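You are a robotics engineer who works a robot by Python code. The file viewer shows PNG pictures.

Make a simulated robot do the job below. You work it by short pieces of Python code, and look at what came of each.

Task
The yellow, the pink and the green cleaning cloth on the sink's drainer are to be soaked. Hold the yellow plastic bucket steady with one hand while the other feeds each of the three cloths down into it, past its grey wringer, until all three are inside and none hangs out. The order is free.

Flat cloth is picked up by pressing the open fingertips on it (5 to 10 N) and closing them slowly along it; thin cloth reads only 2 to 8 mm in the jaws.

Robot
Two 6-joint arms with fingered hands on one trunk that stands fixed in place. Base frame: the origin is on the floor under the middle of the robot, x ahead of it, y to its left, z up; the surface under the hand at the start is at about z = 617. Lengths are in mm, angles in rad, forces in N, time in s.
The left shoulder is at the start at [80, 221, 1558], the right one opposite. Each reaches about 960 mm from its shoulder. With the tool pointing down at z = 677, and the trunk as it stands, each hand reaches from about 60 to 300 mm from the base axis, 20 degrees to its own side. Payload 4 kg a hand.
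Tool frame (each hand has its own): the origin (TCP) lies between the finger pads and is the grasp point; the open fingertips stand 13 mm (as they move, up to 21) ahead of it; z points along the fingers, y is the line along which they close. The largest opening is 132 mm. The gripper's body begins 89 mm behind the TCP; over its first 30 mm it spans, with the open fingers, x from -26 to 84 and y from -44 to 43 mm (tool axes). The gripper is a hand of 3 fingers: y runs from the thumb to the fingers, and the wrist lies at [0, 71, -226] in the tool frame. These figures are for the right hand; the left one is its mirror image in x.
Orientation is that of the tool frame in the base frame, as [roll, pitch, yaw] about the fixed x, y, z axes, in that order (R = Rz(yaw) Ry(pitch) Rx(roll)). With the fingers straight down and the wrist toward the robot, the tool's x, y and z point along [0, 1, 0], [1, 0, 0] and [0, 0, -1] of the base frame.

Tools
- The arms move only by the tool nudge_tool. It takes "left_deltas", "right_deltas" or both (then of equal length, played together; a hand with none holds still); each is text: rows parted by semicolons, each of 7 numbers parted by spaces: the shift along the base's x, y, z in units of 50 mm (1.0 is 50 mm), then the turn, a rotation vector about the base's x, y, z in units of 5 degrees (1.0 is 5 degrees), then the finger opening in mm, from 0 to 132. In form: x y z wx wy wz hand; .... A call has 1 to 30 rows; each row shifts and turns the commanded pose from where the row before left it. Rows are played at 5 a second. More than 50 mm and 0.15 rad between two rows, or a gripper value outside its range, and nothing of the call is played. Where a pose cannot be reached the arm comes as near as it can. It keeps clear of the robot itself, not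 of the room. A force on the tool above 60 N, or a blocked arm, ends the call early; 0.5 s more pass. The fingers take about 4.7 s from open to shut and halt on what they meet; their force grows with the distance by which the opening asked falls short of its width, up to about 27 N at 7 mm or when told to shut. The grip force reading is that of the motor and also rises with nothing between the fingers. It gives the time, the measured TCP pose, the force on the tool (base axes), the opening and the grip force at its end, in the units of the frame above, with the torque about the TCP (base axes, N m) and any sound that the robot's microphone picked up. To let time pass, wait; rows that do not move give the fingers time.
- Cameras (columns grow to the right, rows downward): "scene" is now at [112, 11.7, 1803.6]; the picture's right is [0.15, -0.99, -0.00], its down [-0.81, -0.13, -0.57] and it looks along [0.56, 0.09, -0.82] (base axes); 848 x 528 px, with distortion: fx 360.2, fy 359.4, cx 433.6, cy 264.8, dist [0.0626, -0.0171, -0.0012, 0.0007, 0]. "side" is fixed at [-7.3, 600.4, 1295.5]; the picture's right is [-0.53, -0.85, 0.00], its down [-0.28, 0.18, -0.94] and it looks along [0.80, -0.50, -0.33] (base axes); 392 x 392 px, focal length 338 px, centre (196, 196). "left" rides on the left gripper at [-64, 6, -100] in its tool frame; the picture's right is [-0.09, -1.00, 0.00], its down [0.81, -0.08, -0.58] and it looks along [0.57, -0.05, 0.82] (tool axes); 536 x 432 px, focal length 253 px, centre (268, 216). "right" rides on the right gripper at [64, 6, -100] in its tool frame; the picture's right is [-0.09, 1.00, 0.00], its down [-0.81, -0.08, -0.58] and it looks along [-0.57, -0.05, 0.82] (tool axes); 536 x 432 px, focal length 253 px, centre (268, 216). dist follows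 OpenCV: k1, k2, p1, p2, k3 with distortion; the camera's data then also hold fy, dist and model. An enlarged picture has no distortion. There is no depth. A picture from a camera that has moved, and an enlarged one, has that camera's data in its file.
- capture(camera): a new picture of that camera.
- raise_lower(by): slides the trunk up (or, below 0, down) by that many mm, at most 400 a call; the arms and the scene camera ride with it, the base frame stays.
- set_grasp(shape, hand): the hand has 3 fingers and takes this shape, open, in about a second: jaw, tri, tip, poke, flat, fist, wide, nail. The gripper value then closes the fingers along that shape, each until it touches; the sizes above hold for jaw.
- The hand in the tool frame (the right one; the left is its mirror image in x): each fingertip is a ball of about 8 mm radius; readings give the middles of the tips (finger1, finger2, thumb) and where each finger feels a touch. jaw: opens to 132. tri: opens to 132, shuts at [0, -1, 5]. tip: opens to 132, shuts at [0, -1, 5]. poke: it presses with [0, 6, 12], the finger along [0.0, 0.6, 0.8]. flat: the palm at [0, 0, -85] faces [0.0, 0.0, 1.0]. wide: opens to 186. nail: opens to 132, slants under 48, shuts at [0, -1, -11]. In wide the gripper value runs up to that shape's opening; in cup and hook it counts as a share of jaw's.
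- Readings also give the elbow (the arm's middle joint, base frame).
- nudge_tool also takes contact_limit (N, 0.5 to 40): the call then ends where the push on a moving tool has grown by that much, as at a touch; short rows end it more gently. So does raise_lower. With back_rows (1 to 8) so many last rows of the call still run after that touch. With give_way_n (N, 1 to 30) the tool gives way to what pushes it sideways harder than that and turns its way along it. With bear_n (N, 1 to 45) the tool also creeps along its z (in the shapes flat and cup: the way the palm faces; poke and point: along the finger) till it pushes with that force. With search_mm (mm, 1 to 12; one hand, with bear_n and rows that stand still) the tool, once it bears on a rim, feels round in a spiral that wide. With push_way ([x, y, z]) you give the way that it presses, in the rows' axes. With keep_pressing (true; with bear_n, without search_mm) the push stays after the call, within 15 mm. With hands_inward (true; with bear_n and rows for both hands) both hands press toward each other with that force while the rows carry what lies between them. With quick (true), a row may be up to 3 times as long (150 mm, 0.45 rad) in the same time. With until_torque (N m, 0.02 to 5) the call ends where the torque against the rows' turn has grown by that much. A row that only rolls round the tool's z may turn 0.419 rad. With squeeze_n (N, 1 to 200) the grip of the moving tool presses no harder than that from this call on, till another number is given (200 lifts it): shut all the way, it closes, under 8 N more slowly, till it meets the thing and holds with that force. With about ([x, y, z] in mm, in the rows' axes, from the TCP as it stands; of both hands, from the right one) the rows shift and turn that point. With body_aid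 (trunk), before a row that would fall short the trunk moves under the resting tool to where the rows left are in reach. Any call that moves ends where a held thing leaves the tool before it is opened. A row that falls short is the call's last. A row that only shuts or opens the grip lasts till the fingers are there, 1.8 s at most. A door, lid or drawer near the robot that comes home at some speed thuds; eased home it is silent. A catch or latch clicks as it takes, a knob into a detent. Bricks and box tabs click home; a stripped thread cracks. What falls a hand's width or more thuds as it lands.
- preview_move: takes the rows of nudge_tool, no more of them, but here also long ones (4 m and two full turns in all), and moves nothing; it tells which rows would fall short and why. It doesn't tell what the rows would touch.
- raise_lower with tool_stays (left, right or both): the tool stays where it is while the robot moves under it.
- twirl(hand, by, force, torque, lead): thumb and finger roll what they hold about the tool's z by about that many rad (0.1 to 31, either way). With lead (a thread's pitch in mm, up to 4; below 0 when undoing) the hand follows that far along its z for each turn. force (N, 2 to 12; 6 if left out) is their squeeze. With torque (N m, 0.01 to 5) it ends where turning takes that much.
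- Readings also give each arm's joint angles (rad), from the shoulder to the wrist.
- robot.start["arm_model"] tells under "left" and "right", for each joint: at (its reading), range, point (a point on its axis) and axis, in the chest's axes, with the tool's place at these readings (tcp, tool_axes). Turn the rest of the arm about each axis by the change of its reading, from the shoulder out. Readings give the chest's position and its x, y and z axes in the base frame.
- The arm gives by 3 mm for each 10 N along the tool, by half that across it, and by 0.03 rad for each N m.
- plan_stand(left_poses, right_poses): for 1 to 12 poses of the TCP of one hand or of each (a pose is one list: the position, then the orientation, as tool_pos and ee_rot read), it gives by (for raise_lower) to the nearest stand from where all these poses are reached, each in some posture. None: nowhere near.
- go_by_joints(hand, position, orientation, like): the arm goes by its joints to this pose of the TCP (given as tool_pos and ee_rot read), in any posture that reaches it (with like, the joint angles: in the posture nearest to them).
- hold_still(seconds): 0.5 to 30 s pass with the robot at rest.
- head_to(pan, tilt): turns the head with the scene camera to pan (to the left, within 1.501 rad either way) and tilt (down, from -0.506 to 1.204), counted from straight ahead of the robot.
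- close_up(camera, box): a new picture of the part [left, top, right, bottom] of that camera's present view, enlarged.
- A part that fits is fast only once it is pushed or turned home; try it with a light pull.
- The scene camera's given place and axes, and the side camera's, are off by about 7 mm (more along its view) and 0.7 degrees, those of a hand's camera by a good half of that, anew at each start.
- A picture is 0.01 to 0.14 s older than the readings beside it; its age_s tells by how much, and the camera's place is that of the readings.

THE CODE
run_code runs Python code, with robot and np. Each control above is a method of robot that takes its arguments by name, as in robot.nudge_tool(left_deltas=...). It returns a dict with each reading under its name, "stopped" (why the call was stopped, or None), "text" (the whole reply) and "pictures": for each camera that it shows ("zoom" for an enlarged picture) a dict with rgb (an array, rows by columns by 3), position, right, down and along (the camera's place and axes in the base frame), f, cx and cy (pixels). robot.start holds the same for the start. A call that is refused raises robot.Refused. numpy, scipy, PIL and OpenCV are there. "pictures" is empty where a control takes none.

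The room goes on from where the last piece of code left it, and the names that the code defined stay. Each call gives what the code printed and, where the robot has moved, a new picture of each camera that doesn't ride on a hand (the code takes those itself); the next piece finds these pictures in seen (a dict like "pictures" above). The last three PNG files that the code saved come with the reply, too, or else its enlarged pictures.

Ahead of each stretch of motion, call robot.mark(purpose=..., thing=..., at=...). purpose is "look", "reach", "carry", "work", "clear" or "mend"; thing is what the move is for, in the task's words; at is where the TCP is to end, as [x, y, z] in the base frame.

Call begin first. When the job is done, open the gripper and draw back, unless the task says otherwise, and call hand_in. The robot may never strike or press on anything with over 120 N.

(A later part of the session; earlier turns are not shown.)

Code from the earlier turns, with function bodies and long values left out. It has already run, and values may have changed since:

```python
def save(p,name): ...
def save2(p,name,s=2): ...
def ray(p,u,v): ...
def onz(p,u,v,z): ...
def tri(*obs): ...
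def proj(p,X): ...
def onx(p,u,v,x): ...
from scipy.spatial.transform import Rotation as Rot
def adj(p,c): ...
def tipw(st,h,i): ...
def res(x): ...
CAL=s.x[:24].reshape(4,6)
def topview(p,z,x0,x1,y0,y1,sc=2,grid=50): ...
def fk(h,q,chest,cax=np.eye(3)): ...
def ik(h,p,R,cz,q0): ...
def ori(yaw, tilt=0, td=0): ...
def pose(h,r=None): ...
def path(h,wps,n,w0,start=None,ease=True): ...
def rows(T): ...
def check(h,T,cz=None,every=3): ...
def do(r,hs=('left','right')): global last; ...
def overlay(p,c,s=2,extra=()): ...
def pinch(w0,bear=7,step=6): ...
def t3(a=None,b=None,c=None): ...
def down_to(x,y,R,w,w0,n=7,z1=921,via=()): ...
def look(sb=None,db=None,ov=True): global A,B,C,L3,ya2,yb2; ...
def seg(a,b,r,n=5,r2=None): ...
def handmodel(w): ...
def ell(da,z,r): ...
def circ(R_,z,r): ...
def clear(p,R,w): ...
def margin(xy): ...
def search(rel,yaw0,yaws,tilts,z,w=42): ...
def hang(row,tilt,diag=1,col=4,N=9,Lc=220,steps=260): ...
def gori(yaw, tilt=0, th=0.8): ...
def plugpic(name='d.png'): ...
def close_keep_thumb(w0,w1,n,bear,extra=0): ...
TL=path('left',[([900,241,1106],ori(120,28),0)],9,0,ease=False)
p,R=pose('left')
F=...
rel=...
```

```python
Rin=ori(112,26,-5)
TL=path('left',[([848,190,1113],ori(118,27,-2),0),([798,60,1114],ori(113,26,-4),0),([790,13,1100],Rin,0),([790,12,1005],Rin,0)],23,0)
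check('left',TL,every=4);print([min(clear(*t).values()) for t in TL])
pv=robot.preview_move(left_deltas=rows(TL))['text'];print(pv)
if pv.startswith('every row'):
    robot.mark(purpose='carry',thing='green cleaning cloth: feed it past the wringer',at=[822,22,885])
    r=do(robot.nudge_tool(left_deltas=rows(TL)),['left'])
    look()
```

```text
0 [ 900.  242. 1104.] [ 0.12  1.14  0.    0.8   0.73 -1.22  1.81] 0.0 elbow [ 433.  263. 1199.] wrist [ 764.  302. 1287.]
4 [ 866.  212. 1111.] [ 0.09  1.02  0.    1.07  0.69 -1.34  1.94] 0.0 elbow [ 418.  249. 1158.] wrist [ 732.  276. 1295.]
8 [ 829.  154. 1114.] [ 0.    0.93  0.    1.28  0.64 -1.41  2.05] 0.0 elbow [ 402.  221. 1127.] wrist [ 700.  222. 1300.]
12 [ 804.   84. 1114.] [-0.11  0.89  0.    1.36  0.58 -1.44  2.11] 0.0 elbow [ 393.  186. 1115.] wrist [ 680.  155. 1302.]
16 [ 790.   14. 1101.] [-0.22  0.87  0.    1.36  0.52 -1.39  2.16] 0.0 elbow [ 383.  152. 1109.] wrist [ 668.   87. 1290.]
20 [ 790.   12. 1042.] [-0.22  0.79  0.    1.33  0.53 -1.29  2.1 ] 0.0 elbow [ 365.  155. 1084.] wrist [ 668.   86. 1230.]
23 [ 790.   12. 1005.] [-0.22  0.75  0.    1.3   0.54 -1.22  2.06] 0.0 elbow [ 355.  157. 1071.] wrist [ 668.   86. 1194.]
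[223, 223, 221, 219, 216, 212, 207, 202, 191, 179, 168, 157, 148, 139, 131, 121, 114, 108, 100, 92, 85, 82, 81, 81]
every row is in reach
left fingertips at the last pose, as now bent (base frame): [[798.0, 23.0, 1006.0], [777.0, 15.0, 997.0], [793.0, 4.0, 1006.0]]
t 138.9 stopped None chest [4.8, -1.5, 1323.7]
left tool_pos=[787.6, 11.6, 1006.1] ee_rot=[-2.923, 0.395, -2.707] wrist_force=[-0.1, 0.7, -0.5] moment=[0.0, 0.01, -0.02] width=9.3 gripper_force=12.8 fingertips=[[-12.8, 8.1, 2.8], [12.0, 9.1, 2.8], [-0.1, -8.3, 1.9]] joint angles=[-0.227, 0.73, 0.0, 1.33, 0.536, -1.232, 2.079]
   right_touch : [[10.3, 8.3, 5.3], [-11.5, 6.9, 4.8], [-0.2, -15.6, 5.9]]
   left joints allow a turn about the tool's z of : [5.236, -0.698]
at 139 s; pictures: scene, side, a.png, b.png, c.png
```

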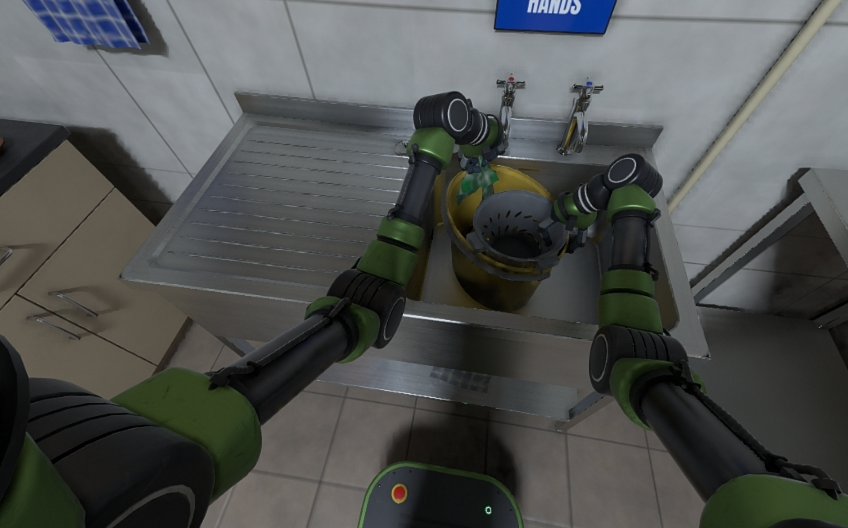

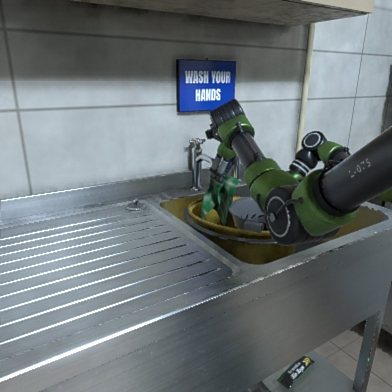

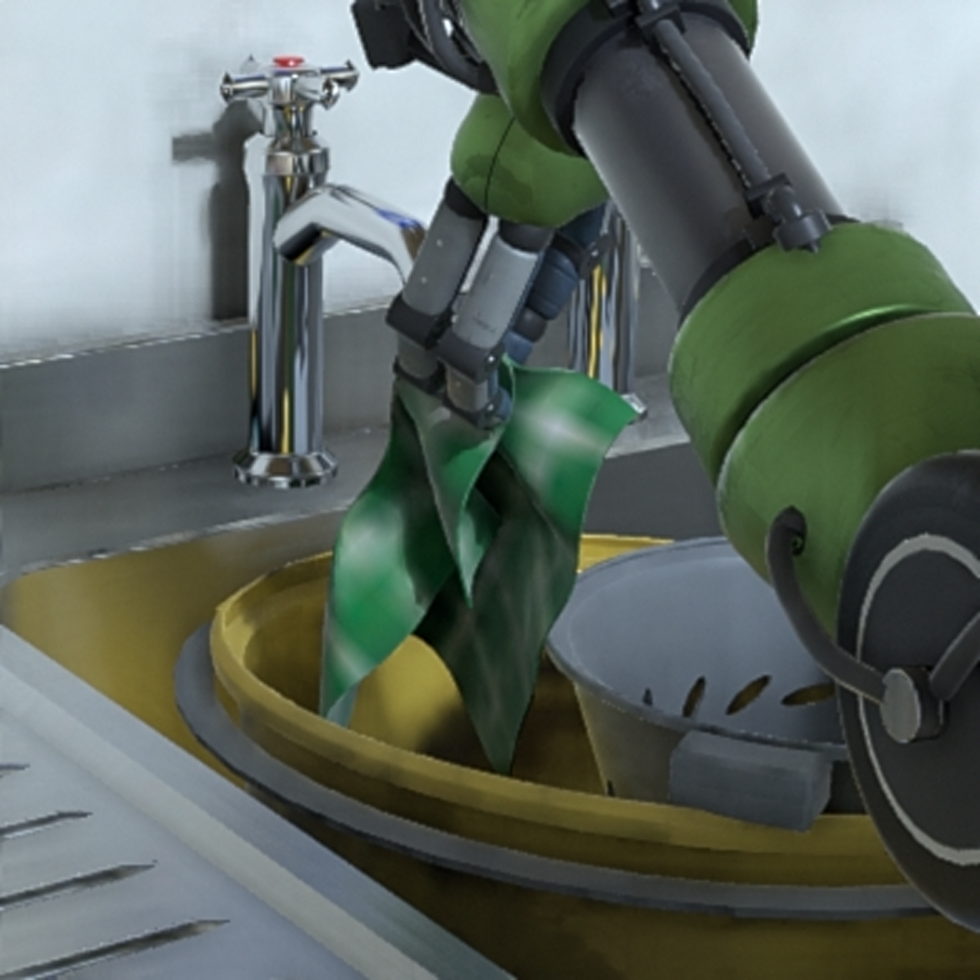

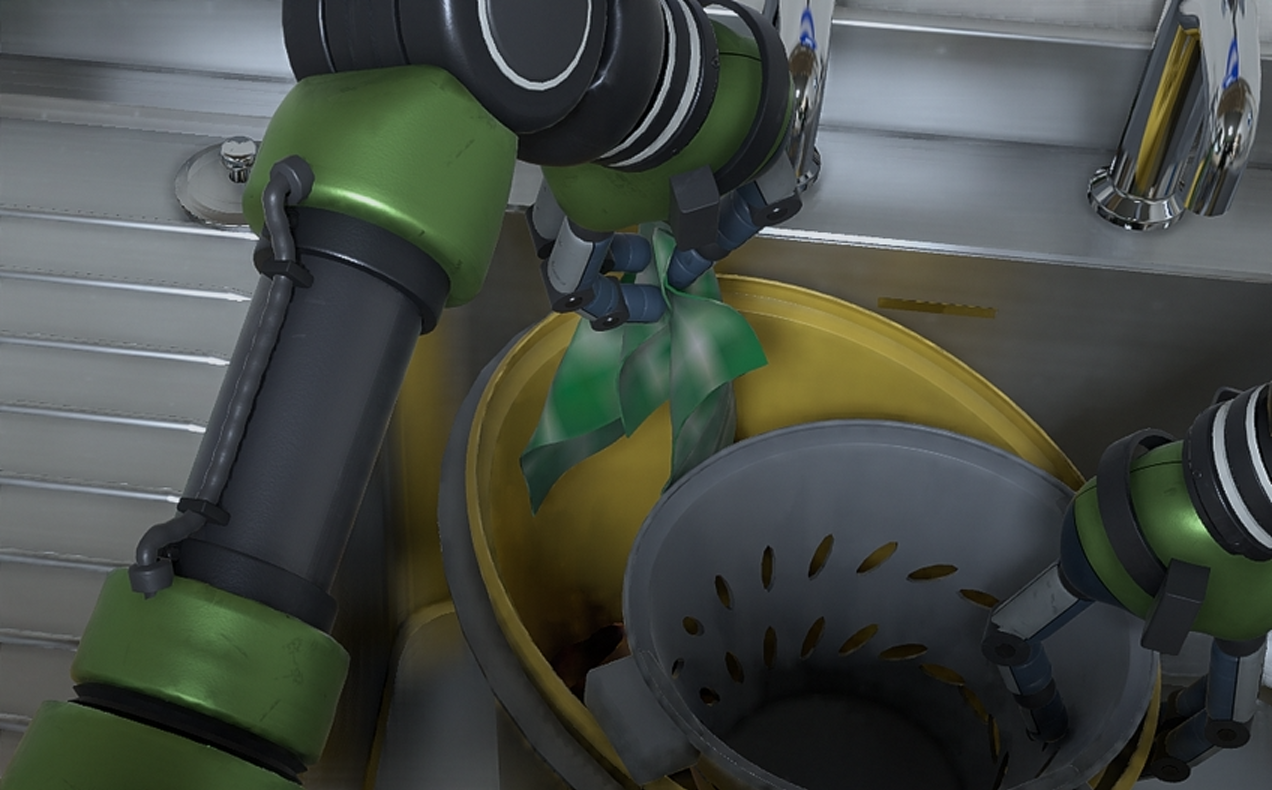

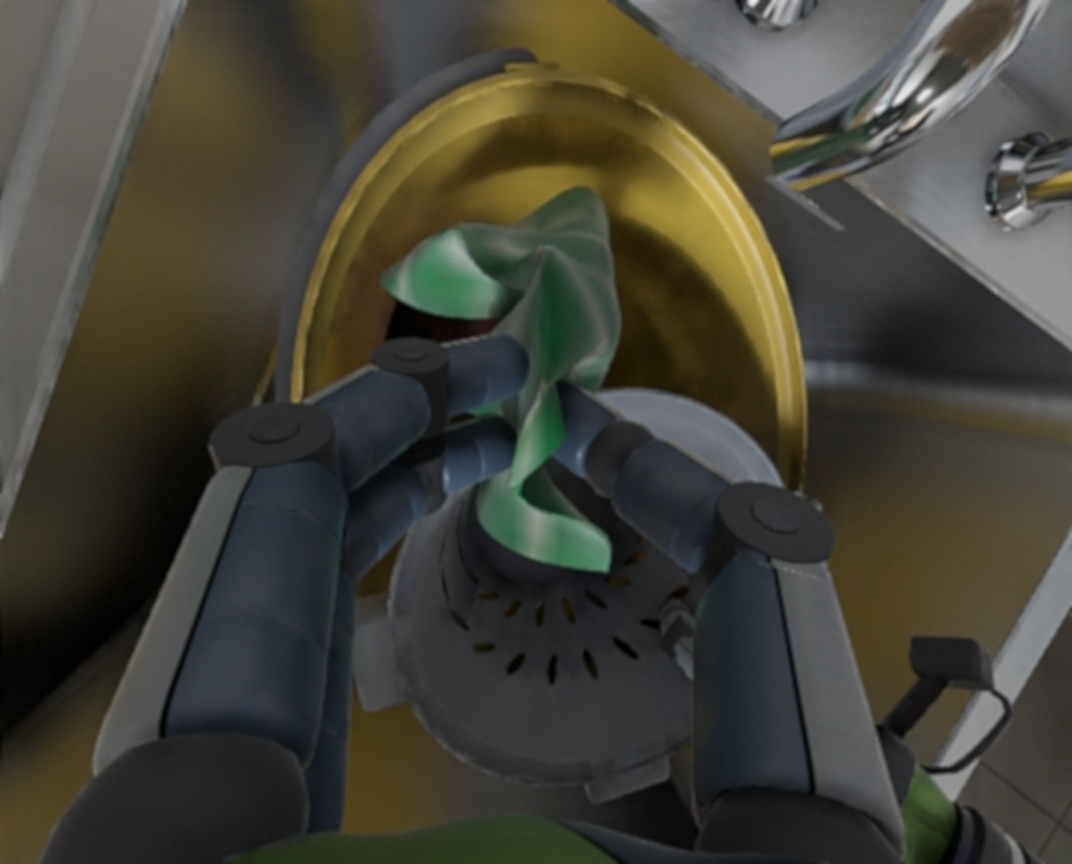

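```python
Rin=ori(84,23,-10)
TL=path('left',[([810,18,965],ori(99,25,-7),0),([826,20,922],ori(85,23,-10),0),([826,19,884],Rin,0)],13,0)
print([min(clear(*t).values()) for t in TL],clear(TL[-1][0],Rin,34))
pv=robot.preview_move(left_deltas=rows(TL))['text'];print(pv)
if pv.startswith('every row'):
    robot.mark(purpose='carry',thing='green cleaning cloth: feed it past the wringer',at=[826,19,884])
    r=do(robot.nudge_tool(left_deltas=rows(TL)),['left'])
    print(clear(*pose('left'),34))
    if r['stopped'] is None and np.linalg.norm(r['left_wrist_force'])<4:
        robot.mark(purpose='clear',thing='green cleaning cloth: let go in the bucket',at=[826,19,884])
        r=do(robot.nudge_tool(left_deltas='0 0 0 0 0 0 34'),['left'])
    look()
```

```text
[82, 80, 76, 70, 63, 58, 53, 51, 48, 43, 34, 26, 19, 16] {'rim': 11, 'wringer': 10, 'tap': 41}
every row is in reach
left fingertips at the last pose, as now bent (base frame): [[841.0, 25.0, 885.0], [819.0, 29.0, 876.0], [827.0, 11.0, 882.0]]
t 143.3 stopped None chest [5.1, -1.5, 1323.7]
left tool_pos=[826.7, 18.6, 883.7] ee_rot=[-3.112, 0.395, 3.039] wrist_force=[0.5, 0.0, -0.1] moment=[0.02, -0.04, -0.02] width=9.3 gripper_force=13.0 fingertips=[[-12.8, 8.1, 2.8], [12.0, 9.1, 2.8], [-0.1, -8.3, 1.9]] joint angles=[-0.173, 0.993, 0.0, 0.515, 0.766, -1.182, 1.306]
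   right_touch : [[10.3, 8.3, 4.6], [-10.8, 6.7, 4.9], [0.0, -16.6, 5.9]]
   left joints allow a turn about the tool's z of : [0.0, -1.222]
{'rim': 11, 'wringer': 10, 'tap': 40}
t 144.2 stopped None chest [5.1, -1.6, 1323.7]
left tool_pos=[827.4, 19.2, 884.5] ee_rot=[-3.112, 0.395, 3.039] wrist_force=[-0.7, -0.2, 0.7] moment=[0.01, -0.01, 0.04] width=34.5 gripper_force=0.1 fingertips=[[-12.1, 25.7, 5.4], [11.5, 25.1, 5.4], [1.1, -26.3, 3.4]] joint angles=[-0.173, 0.998, 0.0, 0.508, 0.768, -1.18, 1.304]
   left_mean force : [-0.01, 0.13, -0.39]
   right_mean force : [-0.36, 1.16, 0.21]
   right_touch : [[9.9, 8.7, 5.7], [-10.5, 5.8, 3.7], [0.2, -15.5, 6.1]]
   left joints allow a turn about the tool's z of : [0.0, -1.222]
at 144 s; pictures: scene, side, a.png, b.png, c.png
```

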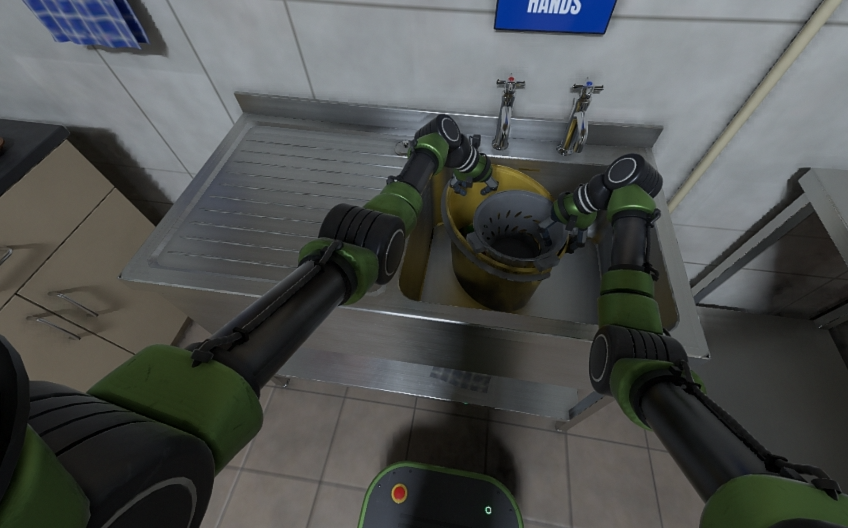

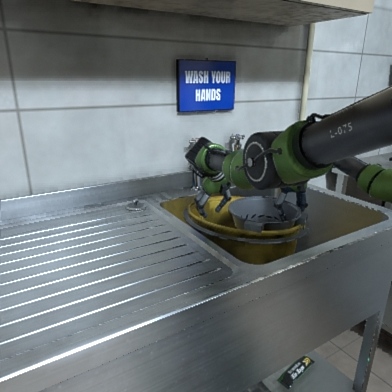

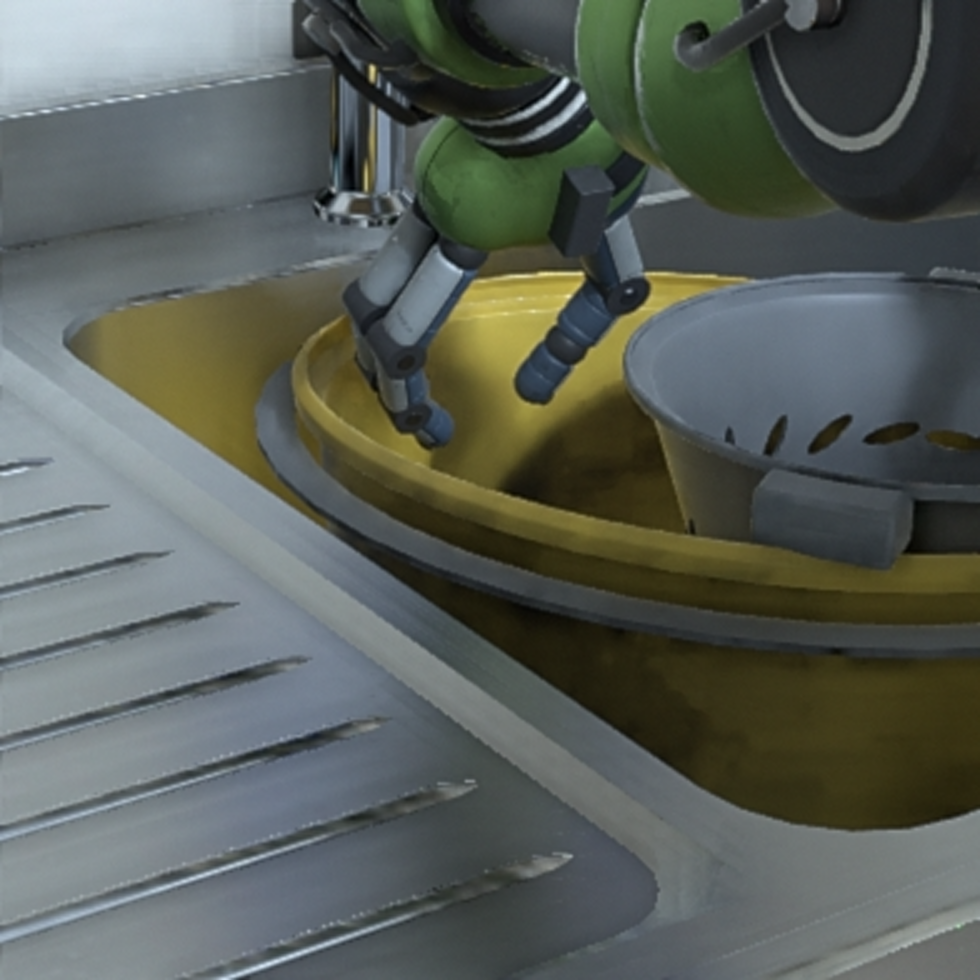

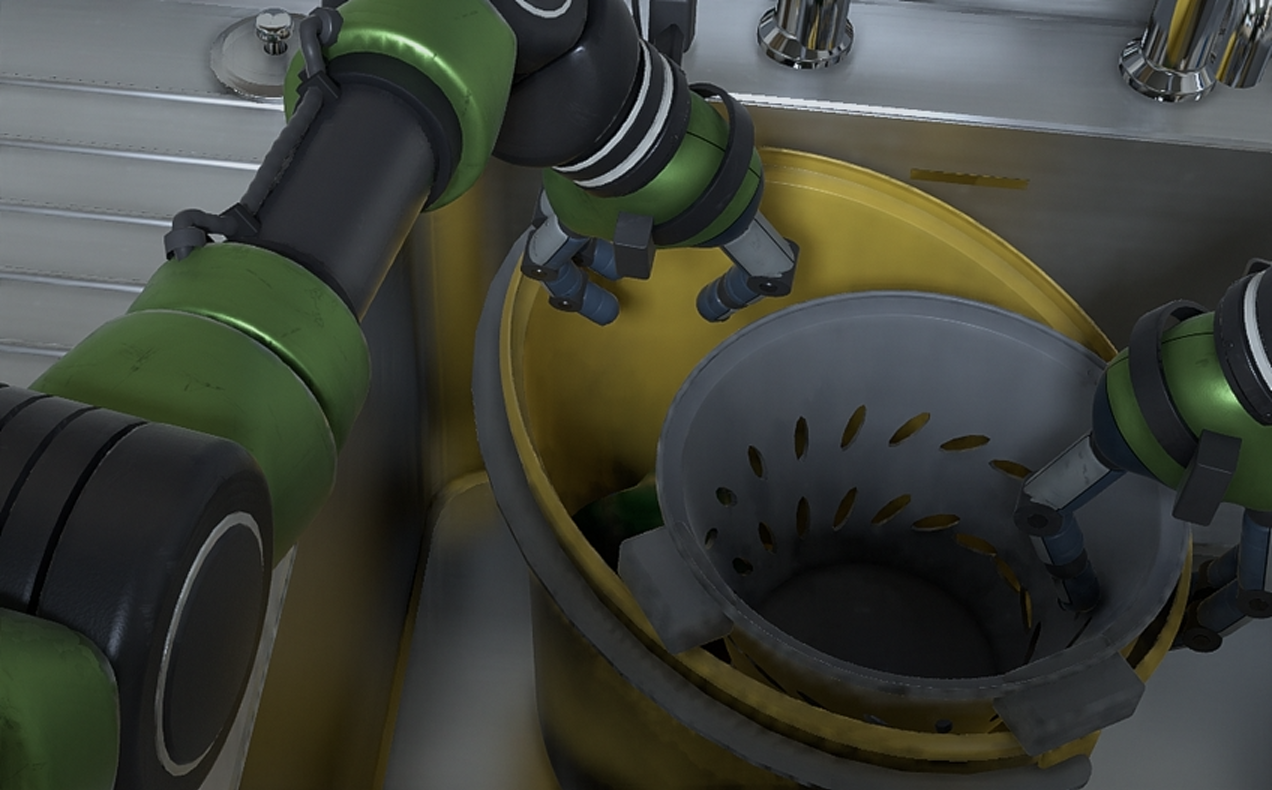

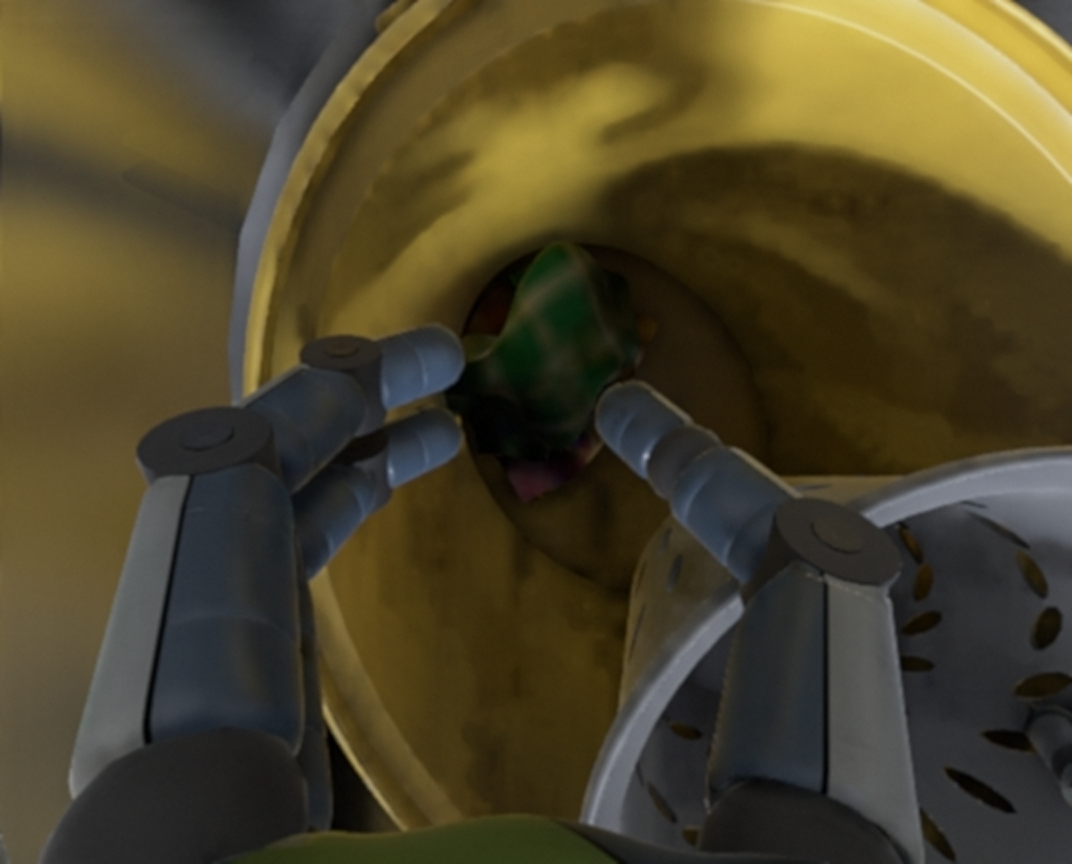

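```python
TL=path('left',[([815,26,945],ori(87,23,-10),38),([770,90,1010],ori(94,23,-6),70),([690,190,1050],ori(104,22),100)],14,34)
check('left',TL,every=4);print([min(clear(*t).values()) for t in TL])
pv=robot.preview_move(left_deltas=rows(TL))['text'];print(pv)
if pv.startswith('every row'):
    robot.mark(purpose='clear',thing='left hand out of the bucket',at=[690,190,1050])
    r=do(robot.nudge_tool(left_deltas=rows(TL)),['left'])
    robot.mark(purpose='clear',thing='yellow plastic bucket: let go and draw back',at=[665,-245,1040])
    r=do(robot.nudge_tool(right_deltas='0 0 0 0 0 0 66'),['right'])
    p,R=pose('right')
    TR=path('right',[([p[0],p[1]-3,940],ori(-103,2),74),([665,-245,1040],ori(-108,16),100)],11,66)
    check('right',TR,every=4)
    pv=robot.preview_move(right_deltas=rows(TR))['text'];print(pv)
    if r['right_width']>55 and pv.startswith('every row'):
        r=do(robot.nudge_tool(right_deltas=rows(TR)),['right'])
z=robot.close_up(camera='scene',box=[380,60,640,320])['pictures']['zoom'];overlay(z,CAL[0],1.5).save('a.png')
save2(robot.capture(camera='left')['pictures']['left'],'b.png')
```

```text
0 [827.  19. 884.] [-0.17  1.06  0.    0.38  0.79 -1.14  1.26] 0.0 elbow [ 420.  161. 1171.] wrist [ 750.  105. 1091.]
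4 [813.  27. 949.] [-0.16  0.9   0.    0.88  0.72 -1.35  1.54] 0.0 elbow [ 393.  168. 1118.] wrist [ 730.  113. 1154.]
8 [ 764.   98. 1015.] [-0.07  0.75  0.    1.38  0.7  -1.58  1.79] 0.0 elbow [ 361.  200. 1071.] wrist [ 671.  177. 1218.]
12 [ 704.  174. 1047.] [ 0.05  0.63  0.    1.7   0.72 -1.74  1.95] 0.0 elbow [ 331.  232. 1041.] wrist [ 604.  244. 1250.]
14 [ 690.  190. 1050.] [ 0.08  0.61  0.    1.76  0.73 -1.77  1.98] 0.0 elbow [ 324.  238. 1035.] wrist [ 590.  259. 1253.]
[11, 14, 22, 31, 44, 61, 79, 96, 111, 126, 141, 152, 161, 167, 170]
every row is in reach
left fingertips at the last pose, as now bent (base frame): [[697.0, 217.0, 1047.0], [676.0, 211.0, 1038.0], [698.0, 164.0, 1048.0]]
t 148.5 stopped None chest [4.6, -1.2, 1323.7]
left tool_pos=[691.9, 190.3, 1049.1] ee_rot=[-3.045, 0.381, -2.877] wrist_force=[0.2, -0.3, 0.0] moment=[0.01, 0.0, 0.0] width=101.1 gripper_force=0.1 fingertips=[[-12.2, 57.9, 6.0], [12.5, 56.6, 6.3], [-0.1, -59.5, 3.5]] joint angles=[0.075, 0.593, 0.0, 1.778, 0.728, -1.763, 1.974]
   right_touch : [[10.1, 7.7, 5.1], [-11.3, 7.1, 3.6], [0.4, -16.2, 6.4]]
   left joints allow a turn about the tool's z of : [0.349, -1.047]
t 149.8 stopped None chest [4.5, -1.1, 1323.7]
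right tool_pos=[691.1, -198.0, 863.7] ee_rot=[3.141, 0.003, -0.206] wrist_force=[0.2, -0.3, 0.0] moment=[0.02, 0.05, 0.0] width=65.9 gripper_force=0.1 fingertips=[[12.3, 39.8, 5.7], [-12.2, 40.2, 4.7], [-0.1, -42.7, 3.5]] joint angles=[0.079, 0.635, 0.0, 1.183, 0.696, -1.679, 1.826]
   left_mean force : [-0.21, 0.16, -0.14]
   right_mean force : [0.05, 0.1, 0.07]
   right joints allow a turn about the tool's z of : [1.222, -0.698]
0 [ 691. -198.  864.] [ 0.08  0.66  0.    1.15  0.69 -1.67  1.82] 0.0 elbow [ 337. -241. 1047.] wrist [ 677. -267. 1089.]
4 [ 691. -200.  923.] [ 0.08  0.67  0.    1.29  0.71 -1.77  1.92] 0.0 elbow [ 342. -243. 1051.] wrist [ 671. -269. 1148.]
8 [ 677. -225. 1010.] [ 0.13  0.64  0.    1.61  0.75 -1.86  2.02] 0.0 elbow [ 332. -255. 1043.] wrist [ 619. -294. 1229.]
11 [ 665. -245. 1040.] [ 0.18  0.6   0.    1.76  0.78 -1.86  2.04] 0.0 elbow [ 319. -265. 1034.] wrist [ 582. -312. 1251.]
every row is in reach
right fingertips at the last pose, as now bent (base frame): [[664.0, -287.0, 1034.0], [642.0, -279.0, 1029.0], [677.0, -204.0, 1040.0]]
t 152.4 stopped None chest [3.8, -0.5, 1324.9]
right tool_pos=[663.7, -244.3, 1040.0] ee_rot=[-3.052, -0.266, -0.323] wrist_force=[-0.3, -0.3, -0.2] moment=[0.04, 0.02, 0.01] width=102.1 gripper_force=0.1 fingertips=[[11.7, 57.2, 5.7], [-12.1, 58.1, 5.7], [-0.4, -59.5, 3.8]] joint angles=[0.182, 0.588, 0.0, 1.782, 0.784, -1.862, 2.037]
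   right joints allow a turn about the tool's z of : [1.047, -0.175]
at 152 s; pictures: scene, side, a.png, b.png
```

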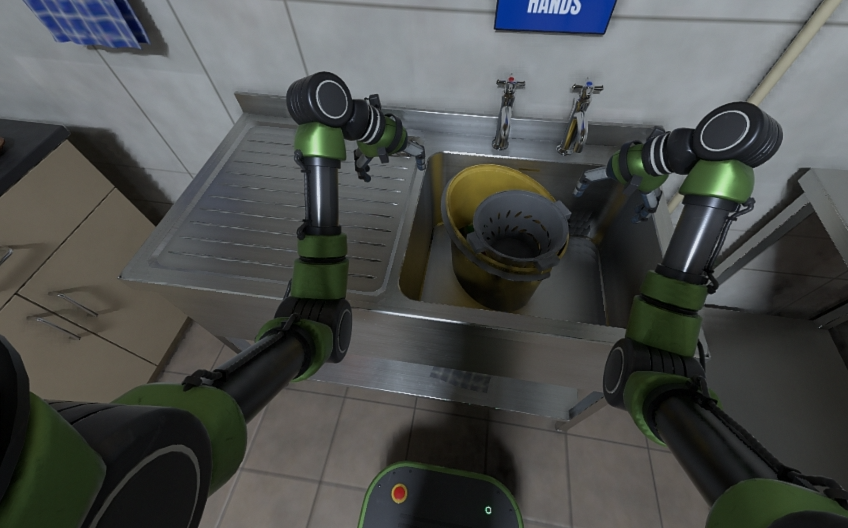

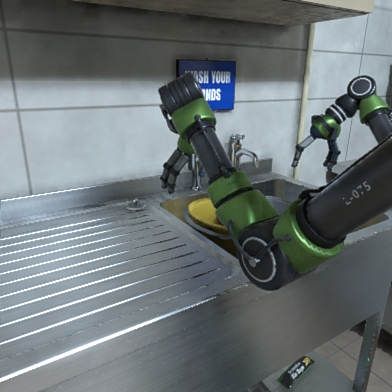

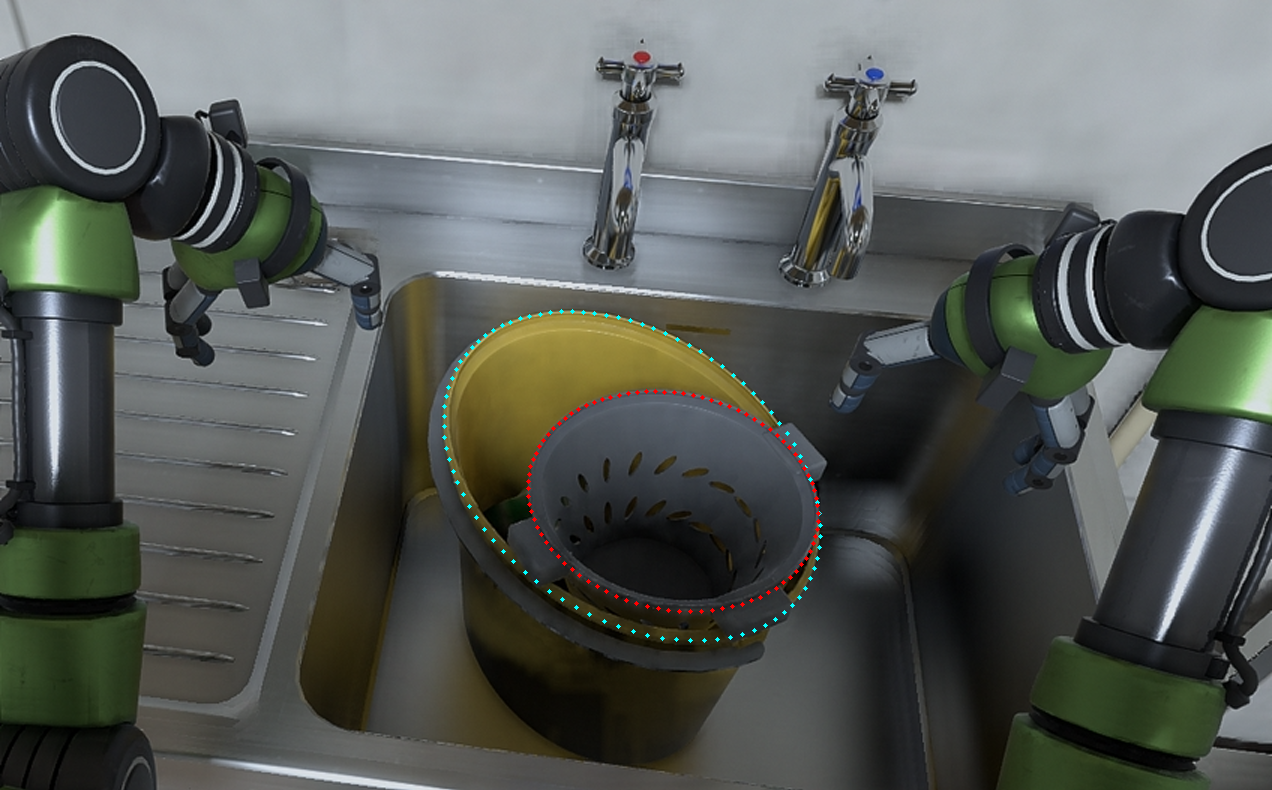

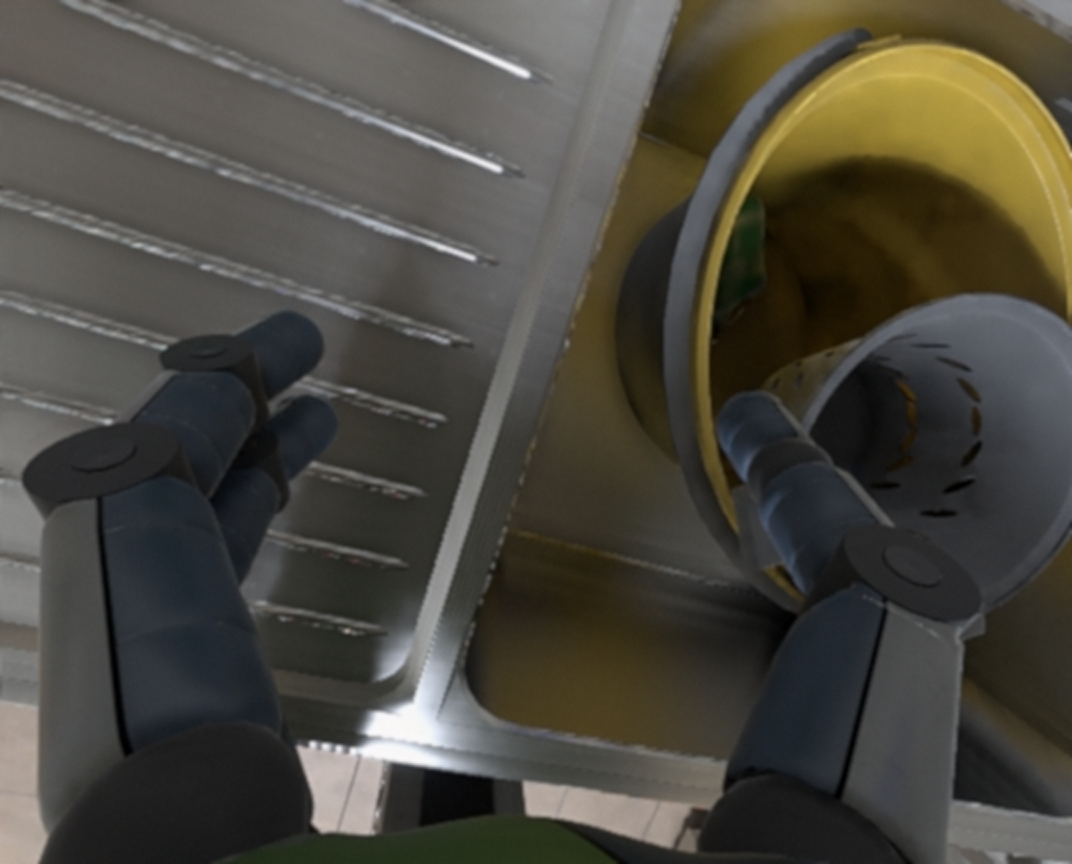

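Request:
hand_in()

```text
Handed in.
```

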